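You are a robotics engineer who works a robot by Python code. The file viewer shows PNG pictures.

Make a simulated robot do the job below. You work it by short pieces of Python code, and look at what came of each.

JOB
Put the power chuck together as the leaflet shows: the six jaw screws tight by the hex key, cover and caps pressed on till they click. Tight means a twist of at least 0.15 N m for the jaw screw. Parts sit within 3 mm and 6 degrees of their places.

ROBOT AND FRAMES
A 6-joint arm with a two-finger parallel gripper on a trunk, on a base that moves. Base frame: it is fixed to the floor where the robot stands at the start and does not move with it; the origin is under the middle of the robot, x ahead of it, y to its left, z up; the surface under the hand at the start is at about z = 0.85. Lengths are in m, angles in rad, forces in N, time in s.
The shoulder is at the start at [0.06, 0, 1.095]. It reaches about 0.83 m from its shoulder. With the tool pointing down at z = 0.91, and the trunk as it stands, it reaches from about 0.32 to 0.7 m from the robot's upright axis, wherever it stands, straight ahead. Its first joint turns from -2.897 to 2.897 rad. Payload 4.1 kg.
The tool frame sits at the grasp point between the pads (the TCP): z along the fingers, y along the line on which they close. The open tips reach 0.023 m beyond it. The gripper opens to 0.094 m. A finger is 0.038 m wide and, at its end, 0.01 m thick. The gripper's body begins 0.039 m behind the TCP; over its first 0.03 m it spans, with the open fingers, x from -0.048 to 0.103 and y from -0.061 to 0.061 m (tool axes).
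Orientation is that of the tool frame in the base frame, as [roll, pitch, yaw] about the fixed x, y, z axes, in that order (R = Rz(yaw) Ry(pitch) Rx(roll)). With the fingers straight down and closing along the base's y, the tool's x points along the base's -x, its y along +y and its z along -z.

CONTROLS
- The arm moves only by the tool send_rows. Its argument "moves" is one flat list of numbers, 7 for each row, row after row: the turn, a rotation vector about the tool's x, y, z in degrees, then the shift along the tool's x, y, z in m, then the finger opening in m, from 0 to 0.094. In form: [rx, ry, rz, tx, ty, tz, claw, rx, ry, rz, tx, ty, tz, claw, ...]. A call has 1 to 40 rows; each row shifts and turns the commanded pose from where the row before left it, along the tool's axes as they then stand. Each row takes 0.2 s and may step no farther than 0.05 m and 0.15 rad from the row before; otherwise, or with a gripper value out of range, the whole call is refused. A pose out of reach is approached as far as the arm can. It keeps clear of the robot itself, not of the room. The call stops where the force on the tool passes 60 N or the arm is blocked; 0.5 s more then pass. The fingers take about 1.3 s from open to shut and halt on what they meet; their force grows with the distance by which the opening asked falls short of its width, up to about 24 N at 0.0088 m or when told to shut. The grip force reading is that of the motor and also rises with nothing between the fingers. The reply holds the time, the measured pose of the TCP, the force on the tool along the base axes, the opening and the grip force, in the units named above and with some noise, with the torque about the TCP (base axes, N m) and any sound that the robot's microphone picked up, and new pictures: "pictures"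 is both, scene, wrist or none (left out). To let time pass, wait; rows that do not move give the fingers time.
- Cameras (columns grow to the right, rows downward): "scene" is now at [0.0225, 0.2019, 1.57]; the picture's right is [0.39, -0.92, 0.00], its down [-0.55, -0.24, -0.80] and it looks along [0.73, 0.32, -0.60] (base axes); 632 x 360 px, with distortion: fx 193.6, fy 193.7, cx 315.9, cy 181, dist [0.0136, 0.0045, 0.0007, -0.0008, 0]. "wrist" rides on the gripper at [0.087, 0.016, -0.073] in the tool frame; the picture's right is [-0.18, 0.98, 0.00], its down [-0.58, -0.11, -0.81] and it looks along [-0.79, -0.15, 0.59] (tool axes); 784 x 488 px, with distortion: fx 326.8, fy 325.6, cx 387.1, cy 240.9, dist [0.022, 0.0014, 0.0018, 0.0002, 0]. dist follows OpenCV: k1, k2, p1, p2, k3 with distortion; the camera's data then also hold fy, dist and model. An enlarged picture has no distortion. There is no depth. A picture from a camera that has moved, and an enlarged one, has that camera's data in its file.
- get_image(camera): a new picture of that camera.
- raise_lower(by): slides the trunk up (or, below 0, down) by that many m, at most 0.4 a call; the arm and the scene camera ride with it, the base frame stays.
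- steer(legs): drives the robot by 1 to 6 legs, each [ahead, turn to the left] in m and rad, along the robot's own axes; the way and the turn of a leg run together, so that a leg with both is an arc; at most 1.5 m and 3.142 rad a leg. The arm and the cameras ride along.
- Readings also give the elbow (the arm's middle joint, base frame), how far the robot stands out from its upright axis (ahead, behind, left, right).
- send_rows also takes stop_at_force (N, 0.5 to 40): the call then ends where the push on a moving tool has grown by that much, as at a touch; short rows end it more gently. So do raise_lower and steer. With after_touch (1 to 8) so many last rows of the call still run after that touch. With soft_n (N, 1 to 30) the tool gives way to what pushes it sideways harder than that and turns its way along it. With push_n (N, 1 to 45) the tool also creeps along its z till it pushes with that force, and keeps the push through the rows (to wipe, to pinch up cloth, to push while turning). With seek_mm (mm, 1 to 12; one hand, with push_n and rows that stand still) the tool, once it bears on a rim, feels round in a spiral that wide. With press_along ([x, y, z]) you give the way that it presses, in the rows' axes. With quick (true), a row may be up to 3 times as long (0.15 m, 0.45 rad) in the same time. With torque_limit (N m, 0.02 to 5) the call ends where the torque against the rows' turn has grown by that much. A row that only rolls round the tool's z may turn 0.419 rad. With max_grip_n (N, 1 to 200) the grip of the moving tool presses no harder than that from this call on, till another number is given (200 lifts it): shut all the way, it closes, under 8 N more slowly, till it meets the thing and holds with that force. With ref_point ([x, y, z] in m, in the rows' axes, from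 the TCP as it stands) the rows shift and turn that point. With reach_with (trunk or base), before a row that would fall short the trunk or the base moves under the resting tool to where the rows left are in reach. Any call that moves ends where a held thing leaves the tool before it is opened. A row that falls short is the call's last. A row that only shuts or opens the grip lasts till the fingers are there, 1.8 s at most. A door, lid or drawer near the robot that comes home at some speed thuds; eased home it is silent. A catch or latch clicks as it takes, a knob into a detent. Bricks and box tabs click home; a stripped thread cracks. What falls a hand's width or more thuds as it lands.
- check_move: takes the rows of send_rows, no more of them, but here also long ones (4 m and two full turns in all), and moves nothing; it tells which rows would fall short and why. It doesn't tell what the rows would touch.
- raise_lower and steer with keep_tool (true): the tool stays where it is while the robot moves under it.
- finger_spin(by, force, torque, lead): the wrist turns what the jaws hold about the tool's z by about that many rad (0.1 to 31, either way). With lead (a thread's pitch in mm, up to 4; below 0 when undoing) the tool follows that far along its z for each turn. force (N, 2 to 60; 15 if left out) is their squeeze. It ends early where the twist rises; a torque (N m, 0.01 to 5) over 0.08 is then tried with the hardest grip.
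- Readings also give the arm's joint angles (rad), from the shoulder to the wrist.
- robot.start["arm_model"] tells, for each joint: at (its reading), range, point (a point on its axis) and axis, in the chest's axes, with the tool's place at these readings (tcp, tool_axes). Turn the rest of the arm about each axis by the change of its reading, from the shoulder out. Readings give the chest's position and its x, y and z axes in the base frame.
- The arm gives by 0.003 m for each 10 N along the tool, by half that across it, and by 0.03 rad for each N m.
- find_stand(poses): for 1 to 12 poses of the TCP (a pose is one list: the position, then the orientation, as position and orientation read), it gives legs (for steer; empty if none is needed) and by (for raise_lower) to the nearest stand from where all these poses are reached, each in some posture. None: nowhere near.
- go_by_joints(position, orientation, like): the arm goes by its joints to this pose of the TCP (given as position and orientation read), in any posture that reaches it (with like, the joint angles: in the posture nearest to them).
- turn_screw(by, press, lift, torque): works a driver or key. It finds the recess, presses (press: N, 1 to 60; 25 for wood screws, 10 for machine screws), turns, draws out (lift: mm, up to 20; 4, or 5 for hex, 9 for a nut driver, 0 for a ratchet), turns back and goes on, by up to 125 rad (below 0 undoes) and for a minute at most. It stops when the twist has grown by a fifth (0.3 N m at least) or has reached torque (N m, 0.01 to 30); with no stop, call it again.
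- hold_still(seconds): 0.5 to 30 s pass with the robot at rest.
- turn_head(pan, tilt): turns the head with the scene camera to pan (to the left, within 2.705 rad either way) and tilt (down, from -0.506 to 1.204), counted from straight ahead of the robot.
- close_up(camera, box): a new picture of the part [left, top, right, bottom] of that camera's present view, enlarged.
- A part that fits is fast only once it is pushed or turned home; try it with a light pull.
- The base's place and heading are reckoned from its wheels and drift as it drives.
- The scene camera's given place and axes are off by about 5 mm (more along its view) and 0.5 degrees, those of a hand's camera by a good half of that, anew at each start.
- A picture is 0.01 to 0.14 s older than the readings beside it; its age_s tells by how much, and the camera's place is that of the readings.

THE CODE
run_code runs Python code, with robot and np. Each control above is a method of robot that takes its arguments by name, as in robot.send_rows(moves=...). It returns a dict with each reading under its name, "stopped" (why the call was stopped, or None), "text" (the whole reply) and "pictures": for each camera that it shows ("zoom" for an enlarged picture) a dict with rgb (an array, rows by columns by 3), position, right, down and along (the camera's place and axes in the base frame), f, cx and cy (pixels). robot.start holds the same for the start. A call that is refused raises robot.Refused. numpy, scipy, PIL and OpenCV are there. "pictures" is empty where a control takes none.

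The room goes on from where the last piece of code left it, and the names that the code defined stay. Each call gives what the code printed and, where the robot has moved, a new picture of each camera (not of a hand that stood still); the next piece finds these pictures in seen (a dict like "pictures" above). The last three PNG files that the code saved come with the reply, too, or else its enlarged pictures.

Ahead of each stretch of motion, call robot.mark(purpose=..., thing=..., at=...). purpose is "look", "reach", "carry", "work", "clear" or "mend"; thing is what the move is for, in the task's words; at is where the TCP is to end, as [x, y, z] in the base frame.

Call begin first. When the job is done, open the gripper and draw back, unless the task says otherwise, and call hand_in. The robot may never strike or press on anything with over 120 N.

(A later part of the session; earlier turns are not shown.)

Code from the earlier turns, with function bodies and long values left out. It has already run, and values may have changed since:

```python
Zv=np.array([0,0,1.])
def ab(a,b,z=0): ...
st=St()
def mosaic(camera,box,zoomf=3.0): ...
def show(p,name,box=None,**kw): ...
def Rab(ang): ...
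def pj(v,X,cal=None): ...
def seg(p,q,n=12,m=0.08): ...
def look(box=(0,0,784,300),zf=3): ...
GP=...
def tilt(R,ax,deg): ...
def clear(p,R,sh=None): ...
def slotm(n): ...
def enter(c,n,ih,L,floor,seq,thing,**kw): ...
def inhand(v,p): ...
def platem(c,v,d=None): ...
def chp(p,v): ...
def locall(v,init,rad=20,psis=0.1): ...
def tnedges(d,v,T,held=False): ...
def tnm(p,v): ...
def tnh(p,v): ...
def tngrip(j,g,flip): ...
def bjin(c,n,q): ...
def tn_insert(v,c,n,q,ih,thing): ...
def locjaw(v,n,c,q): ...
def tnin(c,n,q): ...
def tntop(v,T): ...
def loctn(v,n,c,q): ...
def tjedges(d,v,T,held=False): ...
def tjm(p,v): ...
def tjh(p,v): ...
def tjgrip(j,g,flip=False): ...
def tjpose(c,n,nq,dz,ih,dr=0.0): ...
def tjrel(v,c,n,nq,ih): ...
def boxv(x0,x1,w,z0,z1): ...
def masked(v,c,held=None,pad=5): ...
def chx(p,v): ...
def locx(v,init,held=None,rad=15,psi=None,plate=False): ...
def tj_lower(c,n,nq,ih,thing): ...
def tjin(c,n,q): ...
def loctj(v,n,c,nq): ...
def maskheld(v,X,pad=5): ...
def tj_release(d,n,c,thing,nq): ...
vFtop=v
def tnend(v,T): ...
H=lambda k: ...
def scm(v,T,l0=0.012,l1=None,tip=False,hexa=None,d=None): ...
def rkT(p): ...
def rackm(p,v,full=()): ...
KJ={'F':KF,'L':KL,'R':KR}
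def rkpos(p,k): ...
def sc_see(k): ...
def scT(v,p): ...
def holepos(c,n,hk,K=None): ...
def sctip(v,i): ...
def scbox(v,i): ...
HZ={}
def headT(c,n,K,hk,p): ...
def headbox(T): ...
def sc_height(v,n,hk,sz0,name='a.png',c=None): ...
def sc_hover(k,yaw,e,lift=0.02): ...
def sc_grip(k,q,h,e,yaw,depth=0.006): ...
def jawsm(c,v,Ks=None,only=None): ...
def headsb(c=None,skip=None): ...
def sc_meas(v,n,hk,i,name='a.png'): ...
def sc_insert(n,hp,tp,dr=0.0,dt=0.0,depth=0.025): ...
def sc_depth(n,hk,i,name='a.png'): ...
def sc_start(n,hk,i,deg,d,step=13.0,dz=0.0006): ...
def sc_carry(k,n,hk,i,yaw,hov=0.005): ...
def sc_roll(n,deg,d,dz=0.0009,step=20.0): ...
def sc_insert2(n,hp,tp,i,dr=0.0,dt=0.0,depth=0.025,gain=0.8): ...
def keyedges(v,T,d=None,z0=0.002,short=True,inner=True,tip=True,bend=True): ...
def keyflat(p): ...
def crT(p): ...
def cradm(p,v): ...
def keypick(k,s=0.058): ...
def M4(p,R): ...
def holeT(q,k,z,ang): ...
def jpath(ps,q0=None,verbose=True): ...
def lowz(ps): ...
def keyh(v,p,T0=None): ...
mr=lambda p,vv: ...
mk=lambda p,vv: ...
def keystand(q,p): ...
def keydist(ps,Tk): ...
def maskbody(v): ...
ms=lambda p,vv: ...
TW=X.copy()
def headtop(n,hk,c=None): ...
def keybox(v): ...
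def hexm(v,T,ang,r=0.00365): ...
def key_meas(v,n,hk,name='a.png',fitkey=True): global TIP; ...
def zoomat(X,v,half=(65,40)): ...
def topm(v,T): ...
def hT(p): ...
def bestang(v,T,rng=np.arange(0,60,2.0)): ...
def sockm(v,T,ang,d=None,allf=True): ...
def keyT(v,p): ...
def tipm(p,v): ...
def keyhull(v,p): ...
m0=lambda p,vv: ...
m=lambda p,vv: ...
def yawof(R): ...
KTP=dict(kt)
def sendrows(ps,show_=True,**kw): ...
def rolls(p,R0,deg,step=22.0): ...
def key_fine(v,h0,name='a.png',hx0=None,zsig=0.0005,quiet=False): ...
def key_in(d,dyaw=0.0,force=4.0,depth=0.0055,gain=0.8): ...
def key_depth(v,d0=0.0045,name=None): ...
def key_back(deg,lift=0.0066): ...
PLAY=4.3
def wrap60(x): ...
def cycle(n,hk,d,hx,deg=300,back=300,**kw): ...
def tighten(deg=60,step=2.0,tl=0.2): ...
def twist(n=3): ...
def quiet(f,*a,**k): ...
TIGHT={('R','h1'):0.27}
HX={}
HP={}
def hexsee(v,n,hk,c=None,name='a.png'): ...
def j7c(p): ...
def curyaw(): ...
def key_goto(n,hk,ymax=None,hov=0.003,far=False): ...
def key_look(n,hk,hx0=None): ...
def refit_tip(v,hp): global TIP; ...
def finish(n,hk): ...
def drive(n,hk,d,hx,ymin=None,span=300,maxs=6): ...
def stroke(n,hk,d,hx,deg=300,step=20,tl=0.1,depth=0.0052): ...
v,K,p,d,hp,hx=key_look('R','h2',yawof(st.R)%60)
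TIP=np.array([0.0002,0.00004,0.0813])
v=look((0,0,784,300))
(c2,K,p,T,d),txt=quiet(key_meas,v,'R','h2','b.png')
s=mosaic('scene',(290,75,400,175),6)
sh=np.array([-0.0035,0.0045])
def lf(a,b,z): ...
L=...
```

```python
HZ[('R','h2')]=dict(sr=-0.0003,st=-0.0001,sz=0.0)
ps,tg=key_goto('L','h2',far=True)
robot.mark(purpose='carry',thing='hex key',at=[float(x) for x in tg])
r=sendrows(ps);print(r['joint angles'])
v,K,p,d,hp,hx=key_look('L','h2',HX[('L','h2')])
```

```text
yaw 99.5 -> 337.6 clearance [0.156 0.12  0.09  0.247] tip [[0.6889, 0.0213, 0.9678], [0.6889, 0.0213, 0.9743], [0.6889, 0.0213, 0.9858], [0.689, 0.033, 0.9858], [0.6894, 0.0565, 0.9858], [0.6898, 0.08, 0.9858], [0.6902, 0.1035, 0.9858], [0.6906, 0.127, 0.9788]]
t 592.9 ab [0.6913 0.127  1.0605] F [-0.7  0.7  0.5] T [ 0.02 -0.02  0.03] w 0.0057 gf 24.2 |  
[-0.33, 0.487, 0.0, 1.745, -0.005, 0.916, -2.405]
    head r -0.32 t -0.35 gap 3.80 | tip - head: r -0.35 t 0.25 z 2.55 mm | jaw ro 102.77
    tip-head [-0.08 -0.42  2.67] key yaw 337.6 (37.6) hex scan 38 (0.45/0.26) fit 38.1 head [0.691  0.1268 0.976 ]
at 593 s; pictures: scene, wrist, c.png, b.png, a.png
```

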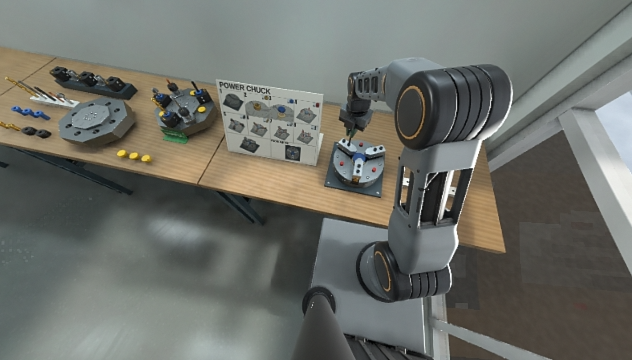

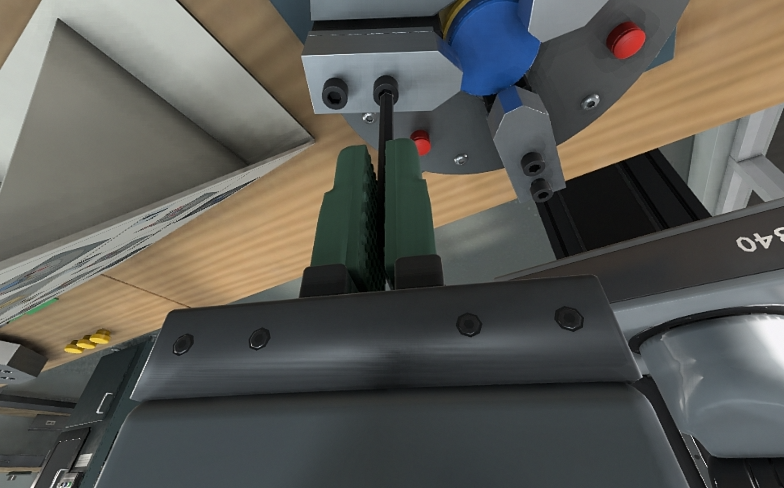

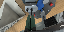

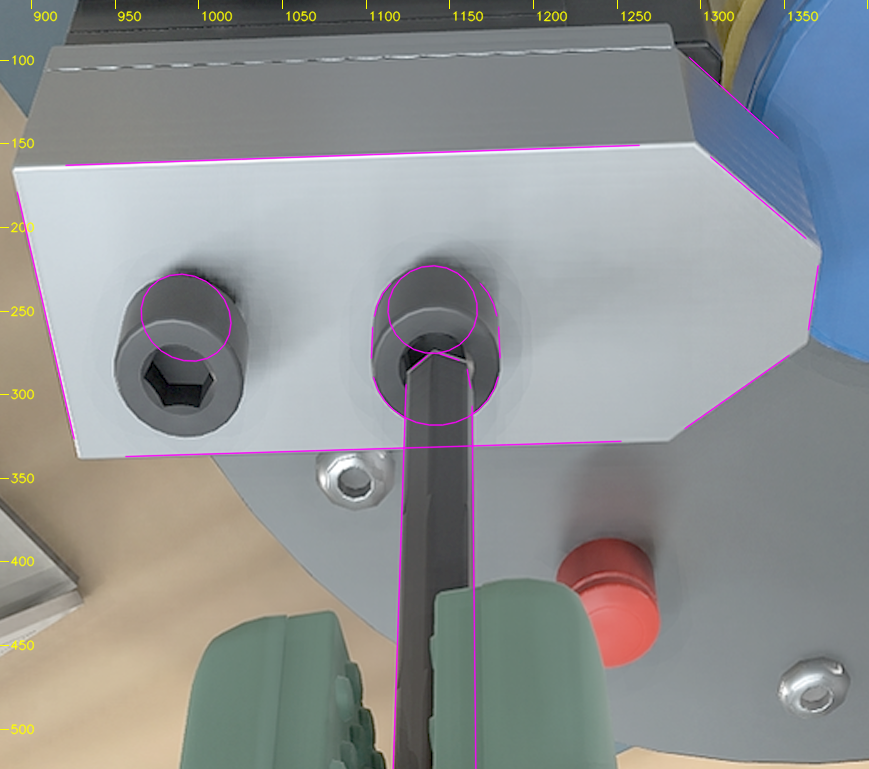

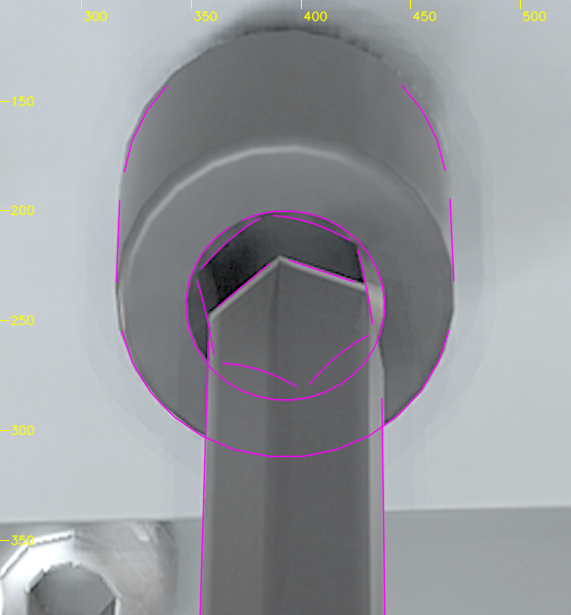

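```python
def finish(n,hk):
    for _ in range(4):
        room=np.degrees(2.97-st.r['joint angles'][6])
        if room<10: print('   no room to turn');return 'room'
        r=tighten(8 if _==0 else 10,2.0,0.34);T=twist(1) if not r['stopped'] else 0.34
        if T>=0.225: TIGHT[(n,hk)]=T;HZ[(n,hk)]['sz']=0.0;return 'tight'
        if T<0.15: print('   twist low');return 'low'
    return 'low'
def drive(n,hk,d,hx,ymin=None,span=300,maxs=7):
    robot.mark(purpose='work',thing='jaw screw, by the hex key',at=[float(x) for x in st.p-Zv*0.006]);c=j7c(st.p);ymin=ymin or c-160;outs=0
    for it in range(maxs):
        g=HZ[(n,hk)]['sz'];dy=wrap60(hx-yawof(st.R));deg=curyaw()+dy-ymin-PLAY;near=g-deg*0.00125/360<0.0004
        print('stroke %d: gap %.2f deg %.0f %s'%(it,g*1e3,deg,'slow' if near else ''));j0=st.r['joint angles'][6]
        s=stroke(n,hk,d*[0.8,0.8,1],hx,deg,step=13 if near else 21,tl=0.2 if near else 0.1)
        if s=='out': return s
        turned=np.degrees(st.r['joint angles'][6]-j0)+dy-PLAY;HZ[(n,hk)]['sz']=g-turned*0.00125/360;print('   turned %.0f'%turned)
        if s=='stop':
            if not near: return 'early stop'
            s=finish(n,hk)
            if s!='room': return s
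        T=st.r['torque'][2]
        if s=='ok' and T>0.2:
            T=twist(1)
            if T>=0.225: TIGHT[(n,hk)]=T;HZ[(n,hk)]['sz']=0.0;return 'tight'
        need=(HZ[(n,hk)]['sz']+0.0004)/0.00125*360+70;back=int(min(span,max(120,60*np.ceil(need/60))))
        key_back(back,lift=0.0064);v,K,p,d,hp,hx=key_look(n,hk,yawof(st.R)%60)
        HZ[(n,hk)].update(sr=0.5*(p['sr']+HZ[(n,hk)]['sr']),st=0.5*(p['st']+HZ[(n,hk)]['st']));KJ[n].update(ro=0.5*(KJ[n]['ro']+K['ro']),kt=0.5*(KJ[n]['kt']+K['kt']),ky=0.5*(KJ[n]['ky']+K['ky']))
        if np.hypot(d[0],d[1])>0.0013 or abs(wrap60(hx-yawof(st.R)))>4: return 'check'
    return 'more'
KJ['L']=dict(K,kz=0.0003);HZ[('L','h2')]=dict(sr=-0.0002,st=-0.0002,sz=0.0040)
print(drive('L','h2',d,hx),TIGHT)
v=look((0,0,784,300));(c2,K,p,T,d),txt=quiet(key_meas,v,'L','h2','b.png');print(txt)
```

```text
stroke 0: gap 4.00 deg 294 
t 594.1 ab [0.6915 0.1277 1.0528] F [ 1.   0.1 -0.2] T [-0.03 -0.01 -0.03] w 0.0057 gf 23.9 |  
   depth by readings 4.5
t 597.7 ab [0.6913 0.1279 1.0521] F [-0.6  0.2 -2.2] T [0.03 0.01 0.02] w 0.0057 gf 24.4 |  
   turned 294
t 601.5 ab [0.6908 0.127  1.0579] F [ 0.1  0.  -0.8] T [ 0.01 -0.02 -0.03] w 0.0057 gf 24.1 |  
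    head r -0.39 t -0.22 gap 2.84 | tip - head: r -0.61 t 0.21 z 1.95 mm | jaw ro 102.64
    tip-head [-0.07 -0.57  2.06] key yaw 343.9 (43.9) hex scan 46 (0.43/0.23) fit 44.9 head [0.6909 0.1271 0.9746]
stroke 1: gap 2.98 deg 301 
t 602.9 ab [0.6902 0.1275 1.0512] F [-0.7  0.1  0.9] T [ 0.   -0.01  0.  ] w 0.0057 gf 24.2 |  
   depth by readings 4.6
t 606.4 ab [0.6909 0.1272 1.0509] F [ 0.3  0.4 -3.1] T [ 0.03  0.05 -0.01] w 0.0057 gf 23.8 |  
   turned 301
t 610.2 ab [0.6915 0.1263 1.0578] F [-0.4 -0.2  0.3] T [-0.    0.01  0.01] w 0.0057 gf 23.7 |  
    head r 0.12 t -0.10 gap 1.95 | tip - head: r -0.49 t -0.28 z 2.43 mm | jaw ro 102.70
    tip-head [ 0.44 -0.71  2.53] key yaw 343.8 (43.8) hex scan 44 (0.45/0.24) fit 44.1 head [0.6911 0.1273 0.9735]
stroke 2: gap 1.94 deg 300 
t 611.6 ab [0.6908 0.1272 1.0504] F [ 0.5 -0.4  1.1] T [-0.03 -0.01  0.  ] w 0.0057 gf 23.5 |  
   depth by readings 4.4
t 615.3 ab [0.6903 0.127  1.0495] F [-0.2  0.1 -1. ] T [-0.    0.04  0.02] w 0.0057 gf 24.1 |  
   turned 300
t 619.0 ab [0.6911 0.1283 1.056 ] F [-0.   0.9 -0.7] T [-0.01  0.    0.01] w 0.0057 gf 23.8 |  
    head r 0.19 t -0.01 gap 1.04 | tip - head: r 0.05 t 0.79 z 1.79 mm | jaw ro 102.57
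    tip-head [-0.14  0.28  1.85] key yaw 343.8 (43.8) hex scan 44 (0.76/0.37) fit 44.7 head [0.6916 0.1274 0.9728]
stroke 3: gap 0.89 deg 301 slow
t 620.3 ab [0.6906 0.1278 1.0496] F [-0.   0.1 -1. ] T [0.03 0.02 0.02] w 0.0057 gf 23.6 |  
   depth by readings 4.6
t 625.7 ab [0.6911 0.1269 1.0487] F [-0.2 -0.4 -3.1] T [-0.04 -0.01 -0.03] w 0.0057 gf 23.9 |  
   turned 300
t 628.3 ab [0.6905 0.1281 1.0555] F [ 0.8 -0.5  0.8] T [-0.02  0.04  0.02] w 0.0057 gf 24.4 |  
    head r -0.11 t 0.20 gap 0.07 | tip - head: r -0.58 t 0.76 z 3.19 mm | jaw ro 102.25
    tip-head [-0.99 -0.29  2.75] key yaw 223.9 (43.9) hex scan 44 (0.80/0.53) fit 44.0 head [0.6916 0.1281 0.9712]
stroke 4: gap -0.15 deg 180 slow
t 629.5 ab [0.6911 0.1275 1.048 ] F [-0.4 -0.9  3.1] T [-0.02 -0.01  0.02] w 0.0057 gf 23.7 |  
   depth by readings 4.5
t 632.2 ab [0.6917 0.1276 1.048 ] F [ 0.  -1.3  0.2] T [-0.04 -0.03 -0.01] w 0.0057 gf 23.6 | stopped in row 9: the torque grew by the amount asked; the commanded pose is now the measured one 
   turned 87
t 633.4 ab [0.6918 0.1276 1.0478] F [-0.3 -3.  -0.7] T [-0.12  0.03  0.27] w 0.0057 gf 23.5 |  
   turned 7.8 deg []
   twist [0.27, 0.22] mean 0.245
tight {('R', 'h1'): 0.27, ('R', 'h2'): 0.32, ('L', 'h2'): 0.245}
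fit: a=0.65917(0.00006), b=0.07382(0.00009), z=0.91913(0.00010), psi=-1.39572(0.04286) | n,med px [(119, 0.31)]
fit: ro=0.10282(0.00007), kt=-0.00042(0.00009), kz=0.00040(0.00009), ky=-1.03068(0.10823) | n,med px [(57, 0.43)]
fit: sr=0.00006(0.00014), st=0.00025(0.00021), sz=0.00003(0.00043) | n,med px [(26, 0.33)]
head r 0.06 t 0.25 gap 0.03 | tip - head: r -0.36 t -0.19 z -4.68 mm | jaw ro 102.82
at 634 s; pictures: scene, wrist, a.png, c.png, b.png
```

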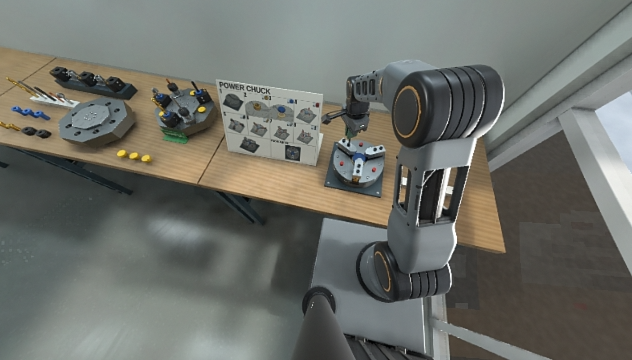

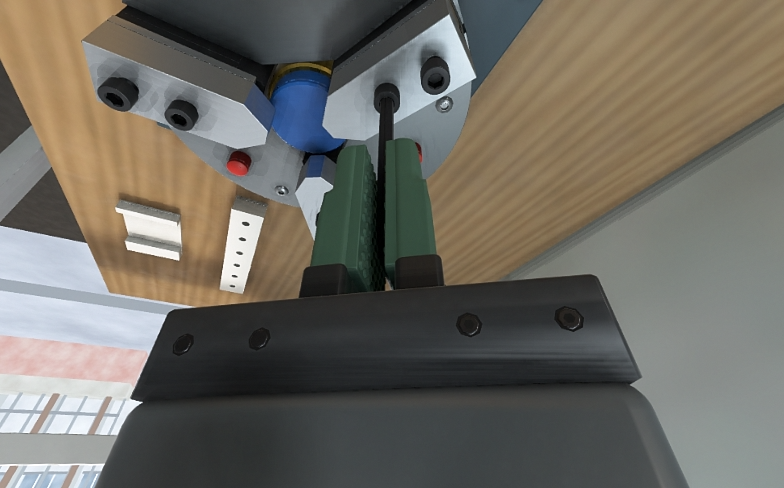

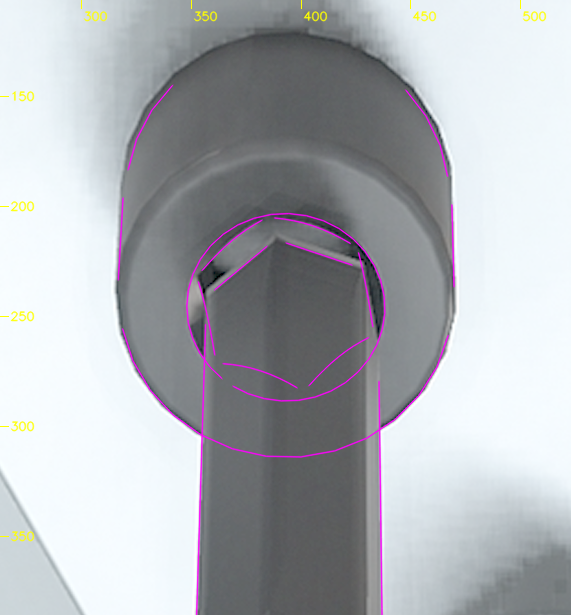

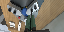

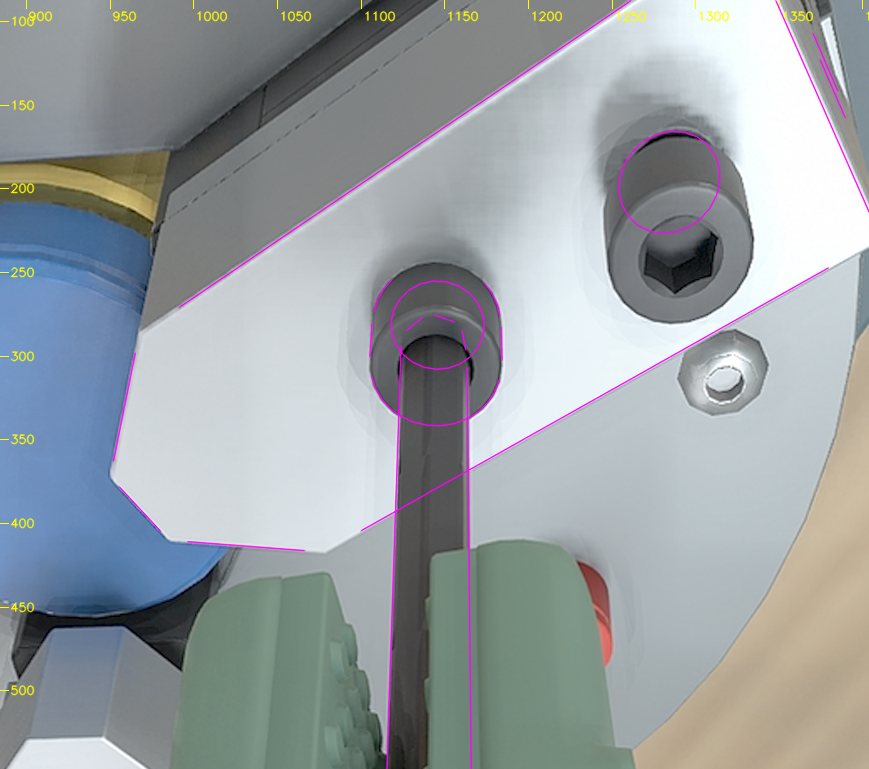

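```python
KJ['L']=dict(K,kz=0.0003,ro=0.1026,kt=-0.0002,ky=-0.7);HZ[('L','h1')]=dict(sr=0.0,st=0.0,sz=0.0042)
h=hexsee(v,'L','h1',c2,None);h=hexsee(v,'F','h2',c2,'d.png');h=hexsee(v,'F','h1',c2,'e.png')
ps,tg=key_goto('L','h1')
robot.mark(purpose='carry',thing='hex key',at=[float(x) for x in tg])
r=sendrows(ps);print(r['joint angles'])
v,K,p,d,hp,hx=key_look('L','h1',HX[('L','h1')])
```

```text
L h1 hex scan 52 (0.72/0.24) fit 52.8 [0.7057 0.1486 0.9756]
F h2 hex scan 58 (1.24/0.71) fit 57.5 [0.5984 0.0751 0.9732]
F h1 hex scan 14 (1.18/0.65) fit 14.0 [0.5723 0.0763 0.975 ]
yaw 130.4 -> 352.8 clearance [0.135 0.095 0.065 0.227] tip [[0.6914, 0.1279, 0.9676], [0.6914, 0.1279, 0.9741], [0.6914, 0.1278, 0.9801], [0.696, 0.1348, 0.9801], [0.7053, 0.1488, 0.9786]]
t 637.5 ab [0.7065 0.148  1.0597] F [-0.1  0.3 -1.2] T [ 0.02 -0.01 -0.02] w 0.0057 gf 24.1 |  
[-0.354, 0.541, 0.0, 1.658, 0.009, 0.937, -2.644]
    head r -0.37 t 0.20 gap 4.66 | tip - head: r 0.68 t -1.23 z 2.03 mm | jaw ro 103.18
    tip-head [ 1.62 -0.1   1.72] key yaw 352.3 (52.3) hex scan 52 (1.05/0.46) fit 53.2 head [0.7046 0.1491 0.9766]
at 637 s; pictures: scene, wrist, c.png, b.png, a.png
```

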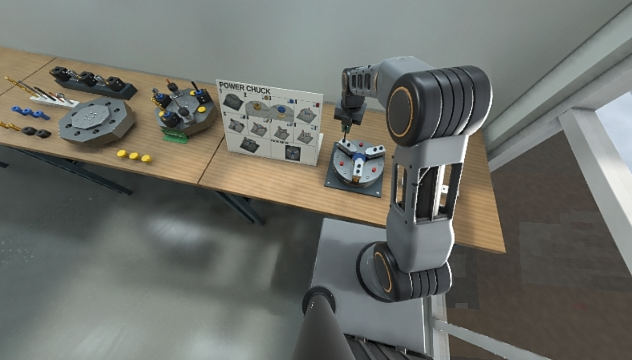

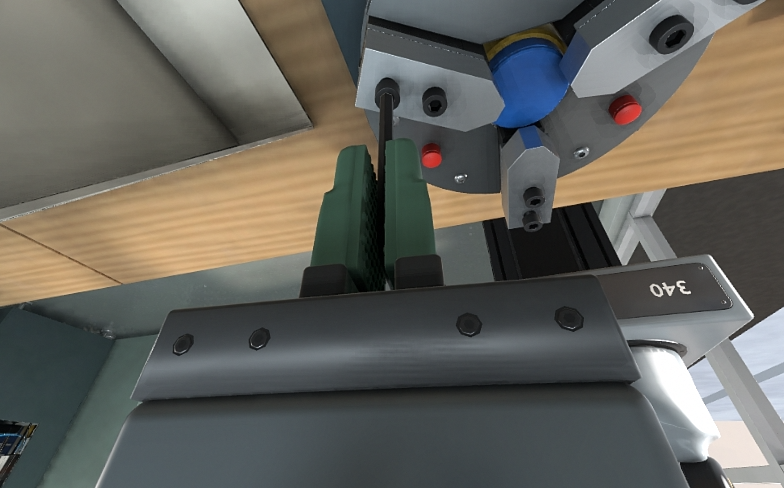

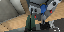

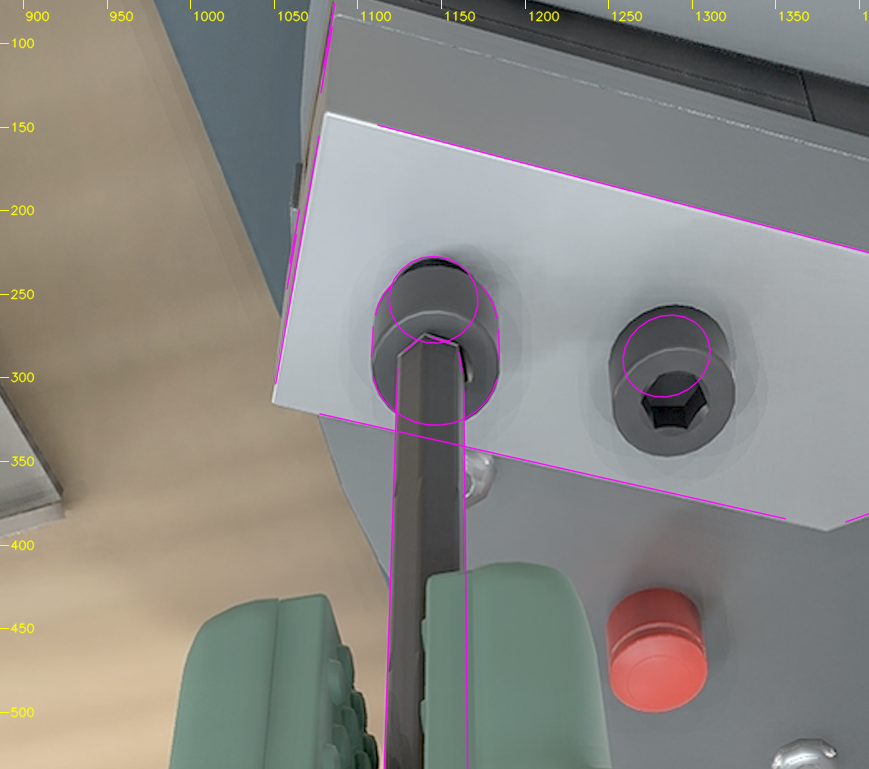

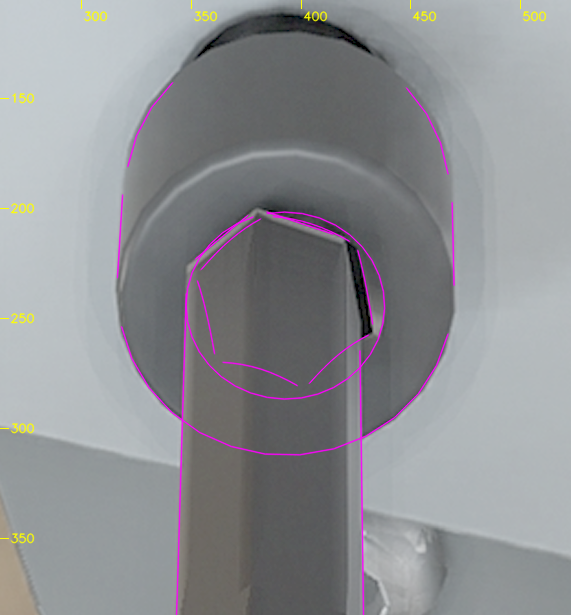

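```python
HZ[('L','h1')]=dict(sr=-0.0002,st=0.0001,sz=0.0043)
d[0]=(ab(0.0015,-0.0001,0))[0];d[1]=(ab(0.0015,-0.0001,0))[1]
print(drive('L','h1',d,hx,ymin=98,span=240,maxs=8),TIGHT)
v=look((0,0,784,300));(c2,K,p,T,d),txt=quiet(key_meas,v,'L','h1','b.png');print(txt)
```

```text
stroke 0: gap 4.30 deg 251 
t 638.7 ab [0.7042 0.1484 1.0544] F [ 1.3  0.3 -0.8] T [-0.04 -0.05 -0.03] w 0.0057 gf 23.8 |  
   depth by readings 3.5
t 641.9 ab [0.7051 0.1495 1.0531] F [ 0.5  0.4 -2.6] T [-0.01  0.02  0.  ] w 0.0057 gf 24.1 |  
   turned 251
t 645.2 ab [0.7046 0.1481 1.0607] F [-0.1 -0.5 -1.8] T [0.01 0.   0.04] w 0.0057 gf 23.5 |  
    head r -0.07 t 0.16 gap 3.73 | tip - head: r 0.12 t 0.24 z 3.17 mm | jaw ro 102.87
    tip-head [0.23 0.01 3.03] key yaw 342.3 (42.3) hex scan 42 (0.76/0.37) fit 42.6 head [0.7046 0.1487 0.9757]
stroke 1: gap 3.43 deg 240 
t 646.4 ab [0.7045 0.1486 1.0527] F [-0.3 -0.4  0.7] T [ 0.02  0.02 -0.02] w 0.0057 gf 23.8 |  
   depth by readings 4.3
t 649.4 ab [0.7042 0.1484 1.0519] F [-0.3  0.1  0.5] T [-0.    0.02  0.  ] w 0.0057 gf 24.3 |  
   turned 240
t 652.8 ab [0.7052 0.1481 1.0585] F [ 0.7 -0.1 -0.6] T [-0.01  0.02  0.01] w 0.0057 gf 23.8 |  
    head r -0.01 t 0.15 gap 2.95 | tip - head: r -0.49 t -0.62 z 1.72 mm | jaw ro 102.74
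    tip-head [ 0.67 -0.96  1.63] key yaw 342.2 (42.2) hex scan 44 (0.48/0.28) fit 41.3 head [0.7045 0.1494 0.9748]
stroke 2: gap 2.59 deg 239 
t 654.1 ab [0.7037 0.15   1.0567] F [ 0.5 -0.6  0.2] T [ 0.02 -0.01  0.01] w 0.0057 gf 24.1 | stopped in row 4: the force on the tool changed by as much as was asked; the commanded pose now lies on the ro 
   depth by readings -0.6
NOT IN
out {('R', 'h1'): 0.27, ('R', 'h2'): 0.32, ('L', 'h2'): 0.245}
fit: a=0.65896(0.00008), b=0.07479(0.00005), z=0.91980(0.00010), psi=-1.46271(0.02967) | n,med px [(157, 0.41)]
fit: ro=0.10270(0.00007), kt=-0.00035(0.00009), kz=0.00035(0.00010), ky=-0.54110(0.09815) | n,med px [(60, 0.46)]
fit: sr=-0.00004(0.00005), st=0.00016(0.00024), sz=0.00293(0.00046) | n,med px [(26, 0.37)]
head r -0.04 t 0.16 gap 2.93 | tip - head: r 0.08 t 1.14 z 0.34 mm | jaw ro 102.70
at 654 s; pictures: scene, wrist, a.png, c.png, b.png
```

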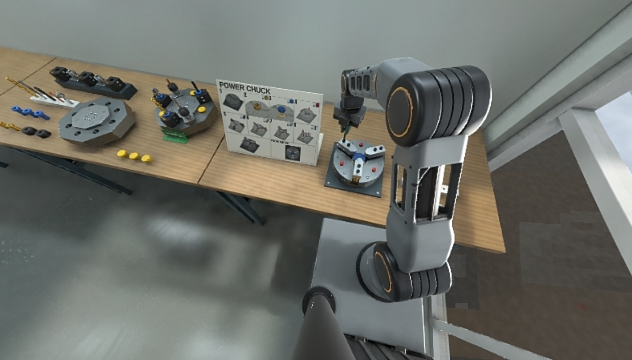

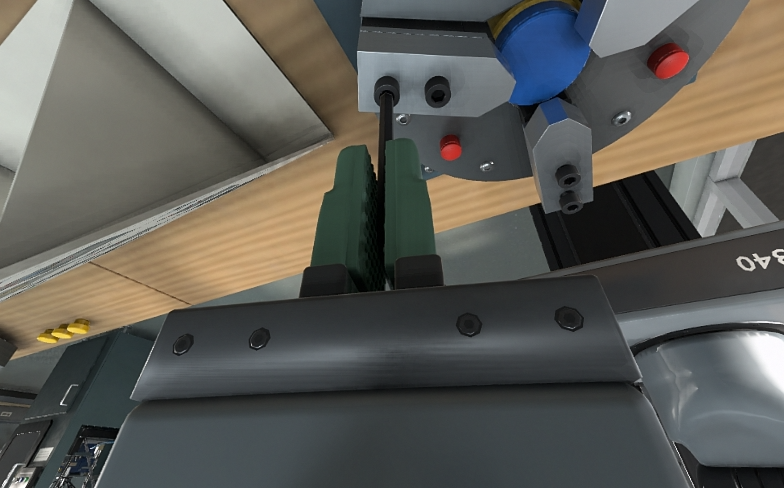

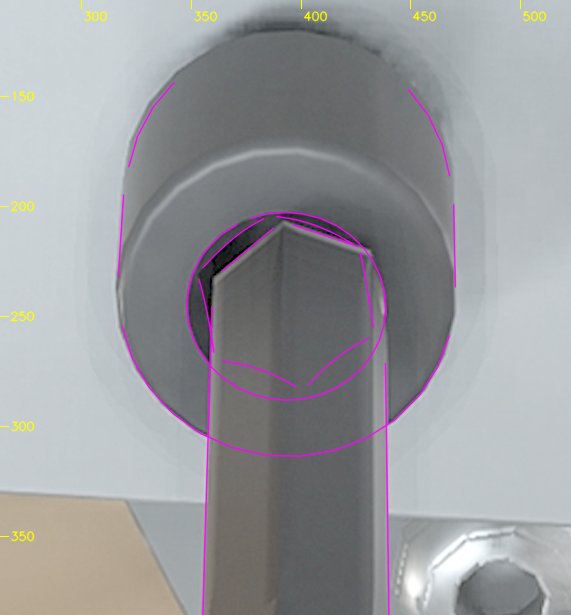

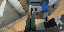

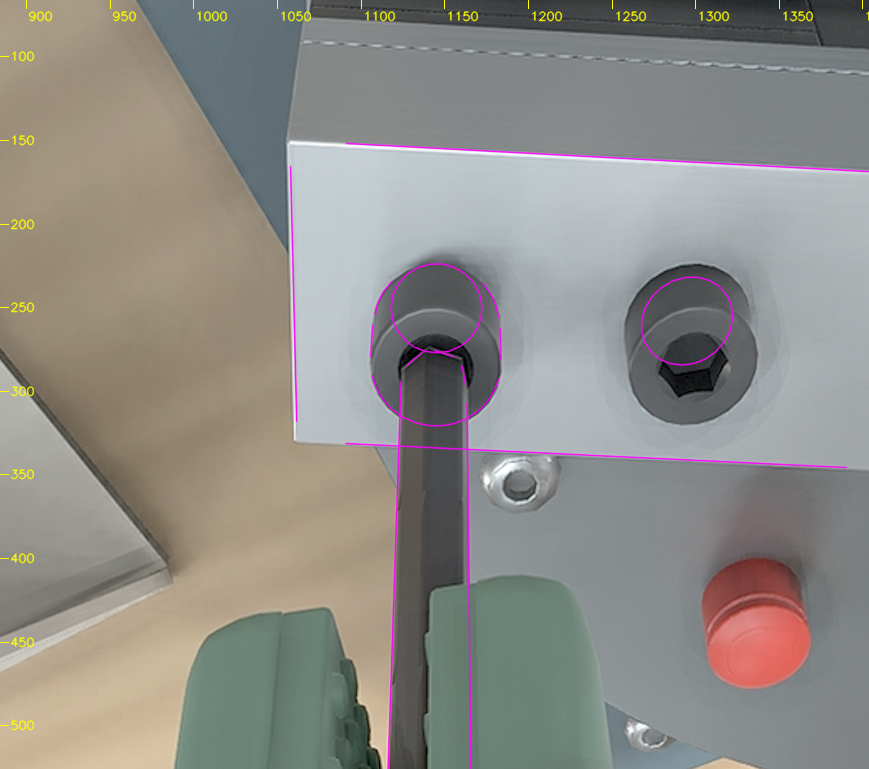

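```python
def key_slide(d,hx,depth=0.0052):
    dy=wrap60(hx-yawof(st.R));R=tilt(st.R,Zv,dy);e=np.r_[d[:2],0];L=np.linalg.norm(e);mv=-e*(1+0.0002/L);h=max(0,min(d[2],0.0006));p0=st.p-Zv*h;z0=p0[2]
    ps=[(p0+mv*s-Zv*z,R,0.0) for s,z in((0.3,0.0003),(0.6,0.0005),(0.85,0.0007),(1,0.0009),(1,0.0015),(1,0.003),(1,0.0042),(1,depth))]
    r=sendrows(ps,stop_at_force=6);print('   depth by readings %.1f'%((z0-st.mp[2])*1e3));return r,z0
def stroke(n,hk,d,hx,deg=300,step=20,tl=0.1,depth=0.0052):
    dy=wrap60(hx-yawof(st.R));e=np.hypot(d[0],d[1]);assert abs(dy)<6 and e<0.002,(dy,d)
    if d[2]<0.0008: r,z0=key_slide(d/[0.8,0.8,1],hx)
    else: z0=st.p[2]-d[2];r=key_in(d,dy,depth=depth,gain=0.75 if e<0.0005 else 0.85)
    if r['stopped'] and z0-st.mp[2]<0.0028: print('NOT IN');return 'out'
    if r['stopped']: st.R=Rab(yawof(st.R))
    r=sendrows(rolls(st.p,st.R,deg+PLAY,step),torque_limit=tl)
    return 'stop' if r['stopped'] else 'ok'
v,K,p,d,hp,hx=key_look('L','h1',yawof(st.R)%60)
hx=42.3
print(drive('L','h1',d,hx,ymin=98,span=240,maxs=8),TIGHT)
v=look((0,0,784,300));(c2,K,p,T,d),txt=quiet(key_meas,v,'L','h1','b.png');print(txt)
```

```text
head r -0.04 t 0.16 gap 2.93 | tip - head: r 0.08 t 1.13 z 0.34 mm | jaw ro 102.71
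    tip-head [-0.54  0.42  0.27] key yaw 341.5 (41.5) hex scan 42 (0.29/0.20) fit 41.7 head [0.7046 0.15   0.9748]
stroke 0: gap 2.59 deg 240 
t 656.0 ab [0.7044 0.149  1.0521] F [-1.1  0.2  0.6] T [-0.02 -0.01  0.01] w 0.0057 gf 23.4 |  
   depth by readings 3.9
t 659.0 ab [0.7045 0.1479 1.0511] F [0.3 0.9 0.2] T [0.04 0.04 0.04] w 0.0057 gf 24.1 |  
   turned 240
t 662.3 ab [0.7043 0.1484 1.0573] F [-0.4 -0.1 -0.6] T [-0.    0.01 -0.03] w 0.0057 gf 23.3 |  
    head r 0.02 t 0.14 gap 2.09 | tip - head: r -0.10 t -0.11 z 1.39 mm | jaw ro 102.56
    tip-head [ 0.47 -0.32  1.23] key yaw 342.0 (42.0) hex scan 44 (0.42/0.30) fit 43.0 head [0.7045 0.1498 0.9744]
stroke 1: gap 1.76 deg 241 
t 663.5 ab [0.7038 0.1488 1.0511] F [ 1.1 -0.6 -0.8] T [-0.04 -0.03  0.02] w 0.0057 gf 24.1 |  
   depth by readings 4.6
t 666.6 ab [0.7052 0.1487 1.0515] F [ 0.8 -0.5 -1.7] T [-0.02 -0.    0.03] w 0.0057 gf 24.0 |  
   turned 241
t 669.8 ab [0.7046 0.1492 1.0582] F [ 1.7 -0.  -0.1] T [-0.02  0.03  0.  ] w 0.0057 gf 24.5 |  
    head r 0.00 t 0.14 gap 1.35 | tip - head: r 0.44 t -0.27 z 3.01 mm | jaw ro 102.71
    tip-head [0.86 0.03 2.91] key yaw 342.4 (42.4) hex scan 42 (0.79/0.39) fit 43.0 head [0.7038 0.1498 0.9732]
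stroke 2: gap 0.93 deg 241 slow
t 671.2 ab [0.7039 0.1492 1.0505] F [-0.  -0.1  2.2] T [-0.05 -0.01  0.01] w 0.0057 gf 24.3 |  
   depth by readings 4.0
t 675.6 ab [0.704  0.149  1.0499] F [ 1.7  0.3 -0.1] T [ 0.06 -0.09  0.03] w 0.0057 gf 24.6 |  
   turned 241
t 678.7 ab [0.7037 0.1491 1.0561] F [ 0.2 -0.4  0. ] T [ 0.03  0.02 -0.03] w 0.0057 gf 24.2 |  
    head r -0.12 t 0.17 gap 0.53 | tip - head: r -0.48 t 0.44 z 1.58 mm | jaw ro 102.89
    tip-head [-0.25 -0.44  1.59] key yaw 342.5 (42.5) hex scan 42 (0.40/0.20) fit 42.1 head [0.7044 0.1498 0.9728]
stroke 3: gap 0.09 deg 240 slow
t 680.0 ab [0.7035 0.15   1.05  ] F [ 0.1 -0.4  1.2] T [-0.05 -0.04  0.01] w 0.0057 gf 23.7 |  
   depth by readings 4.1
t 684.5 ab [0.7037 0.1495 1.0491] F [ 0.2 -0.9  0.8] T [-0.16  0.02  0.19] w 0.0057 gf 23.7 |  
   turned 240
t 686.7 ab [0.7037 0.149  1.0553] F [-0.7  0.2  0.4] T [ 0.01 -0.    0.01] w 0.0057 gf 23.8 |  
    head r -0.16 t -0.02 gap -0.49 | tip - head: r -0.34 t 1.38 z 3.55 mm | jaw ro 102.90
    tip-head [-1.53  0.41  3.03] key yaw 222.3 (42.3) hex scan 44 (0.69/0.39) fit 43.9 head [0.7053 0.1491 0.9709]
check {('R', 'h1'): 0.27, ('R', 'h2'): 0.32, ('L', 'h2'): 0.245}
fit: a=0.65960(0.00015), b=0.07374(0.00007), z=0.91887(0.00026), psi=-1.44044(0.05698) | n,med px [(81, 0.27)]
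fit: ro=0.10290(0.00010), kt=0.00024(0.00009), kz=0.00031(0.00010), ky=-0.34789(0.12563) | n,med px [(31, 0.08)]
fit: sr=-0.00016(0.00021), st=-0.00002(0.00012), sz=-0.00049(0.00047) | n,med px [(26, 0.38)]
head r -0.16 t -0.02 gap -0.49 | tip - head: r -0.34 t 1.38 z 3.56 mm | jaw ro 102.90
at 687 s; pictures: scene, wrist, a.png, c.png, b.png
```

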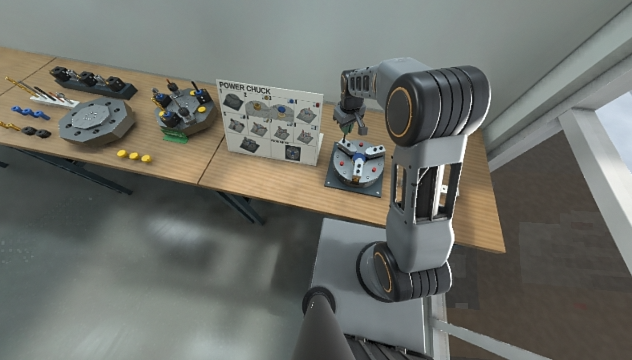

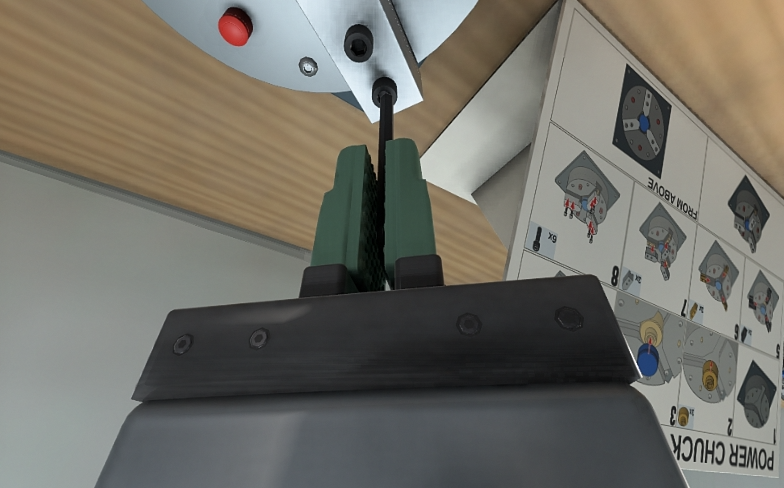

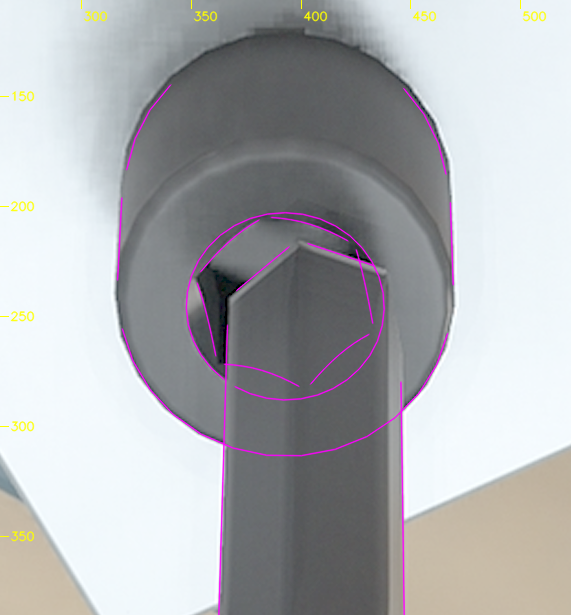

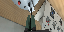

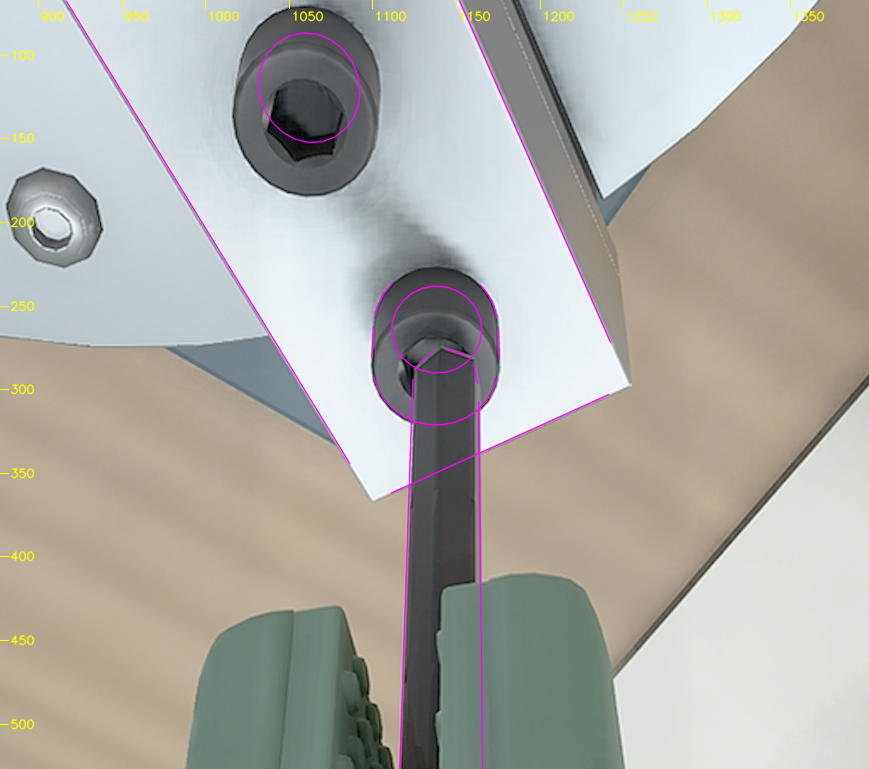

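```python
HZ[('L','h1')]['sz']=0.0
v,K,p,d,hp,hx=key_look('L','h1',yawof(st.R)%60)
d=ab(-0.00135,0.00055,0.0033)
z0=st.p[2]-d[2];r=key_in(d,wrap60(43.3-yawof(st.R)),depth=0.0052,gain=0.85)
if r['stopped'] and z0-st.mp[2]<0.0028:
    print('rim');v,K,p,d,hp,hx=key_look('L','h1',yawof(st.R)%60)
else:
    r=tighten(24,3.0,0.33);T=twist(1) if not r['stopped'] else 0.33;TIGHT[('L','h1')]=T
    v=look((0,0,784,300));(c2,K,p,T,d),txt=quiet(key_meas,v,'L','h1','b.png');print(txt)
print(TIGHT)
```

```text
head r -0.36 t 0.07 gap 0.01 | tip - head: r -0.17 t 1.29 z 3.10 mm | jaw ro 102.92
    tip-head [-1.33  0.52  2.65] key yaw 222.3 (42.3) hex scan 44 (0.67/0.37) fit 43.9 head [0.7051 0.149  0.9713]
t 687.7 ab [0.7043 0.1489 1.0528] F [-0.5  0.1 -0.4] T [ 0.03  0.01 -0.05] w 0.0057 gf 23.7 | stopped in row 3: the force on the tool changed by as much as was asked; the commanded pose now lies on the ro 
   depth by readings -0.9
rim
    head r -0.41 t 0.05 gap -0.05 | tip - head: r -0.33 t -0.17 z 0.68 mm | jaw ro 102.97
    tip-head [-0.24 -0.36  0.22] key yaw 223.3 (43.3) hex scan 40 (0.34/0.24) fit 36.4 head [0.7042 0.1501 0.9711]
{('R', 'h1'): 0.27, ('R', 'h2'): 0.32, ('L', 'h2'): 0.245}
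at 688 s; pictures: scene, wrist, c.png, b.png, a.png
```

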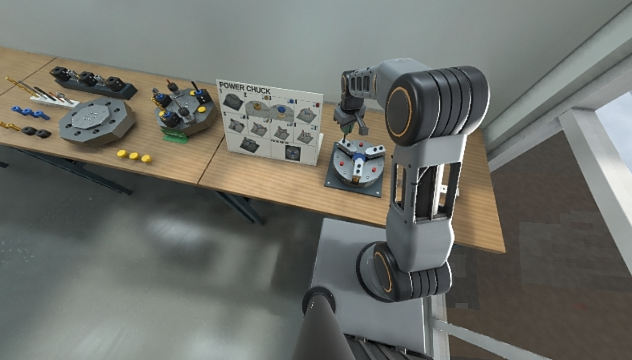

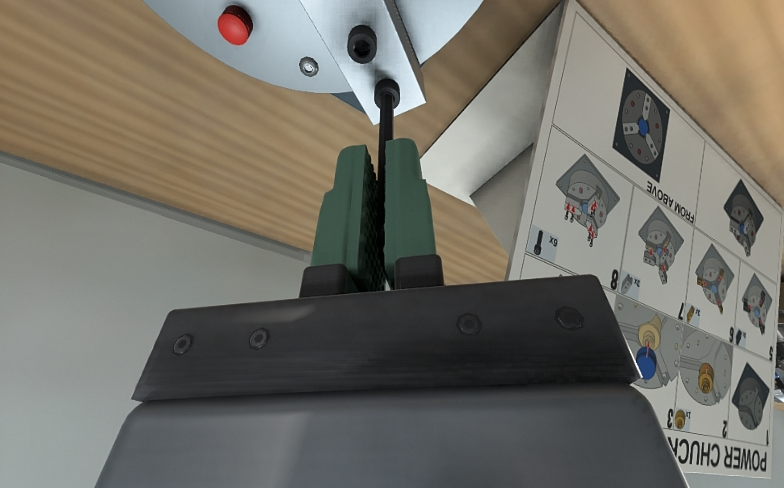

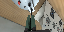

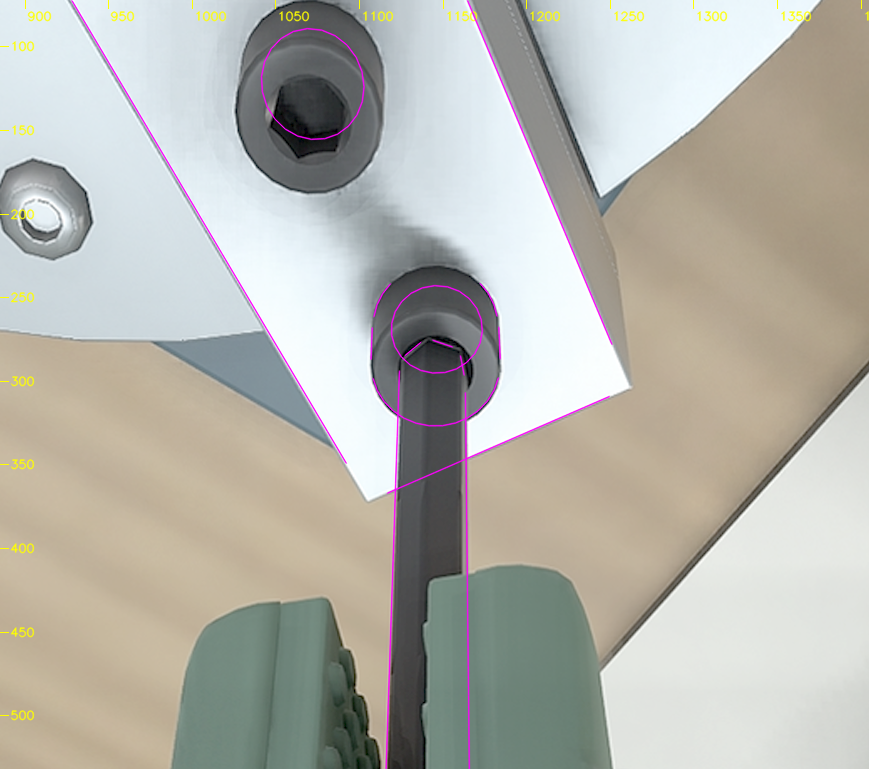

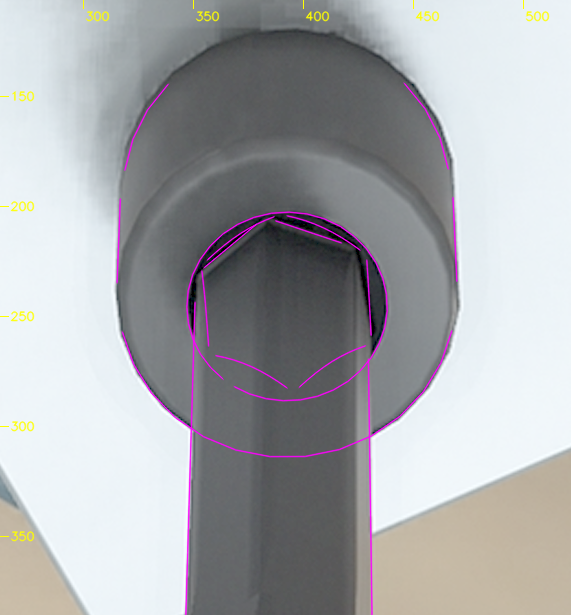

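```python
r,z0=key_slide(ab(0.00003,-0.00033,0.0003),43.3)
if r['stopped'] and z0-st.mp[2]<0.0028:
    print('rim');v,K,p,d,hp,hx=key_look('L','h1',yawof(st.R)%60)
else:
    r=tighten(24,3.0,0.33);T=twist(1) if not r['stopped'] else 0.33;TIGHT[('L','h1')]=T
    v=look((0,0,784,300));(c2,K,p,T,d),txt=quiet(key_meas,v,'L','h1','b.png');print(txt)
print(TIGHT)
```

```text
t 689.6 ab [0.7046 0.1489 1.0487] F [-1.4 -1.1  4.6] T [-0.07  0.18 -0.03] w 0.0057 gf 24.3 |  
   depth by readings 3.6
t 693.1 ab [0.7047 0.1491 1.0489] F [ 1.2 -0.   3.2] T [-0.17 -0.12  0.28] w 0.0053 gf 24.0 |  
   turned 23.3 deg []
   twist [0.28, 0.27] mean 0.275
fit: a=0.65890(0.00016), b=0.07427(0.00008), z=0.91826(0.00023), psi=-1.42685(0.05046) | n,med px [(89, 0.1)]
fit: ro=0.10329(0.00010), kt=-0.00019(0.00009), kz=0.00035(0.00010), ky=-0.83027(0.12583) | n,med px [(40, 0.39)]
fit: sr=-0.00031(0.00017), st=0.00003(0.00018), sz=0.00015(0.00045) | n,med px [(26, 0.39)]
head r -0.31 t 0.03 gap 0.15 | tip - head: r -0.01 t -0.06 z -3.79 mm | jaw ro 103.29

{('R', 'h1'): 0.27, ('R', 'h2'): 0.32, ('L', 'h2'): 0.245, ('L', 'h1'): 0.275}
at 694 s; pictures: scene, wrist, c.png, b.png
```

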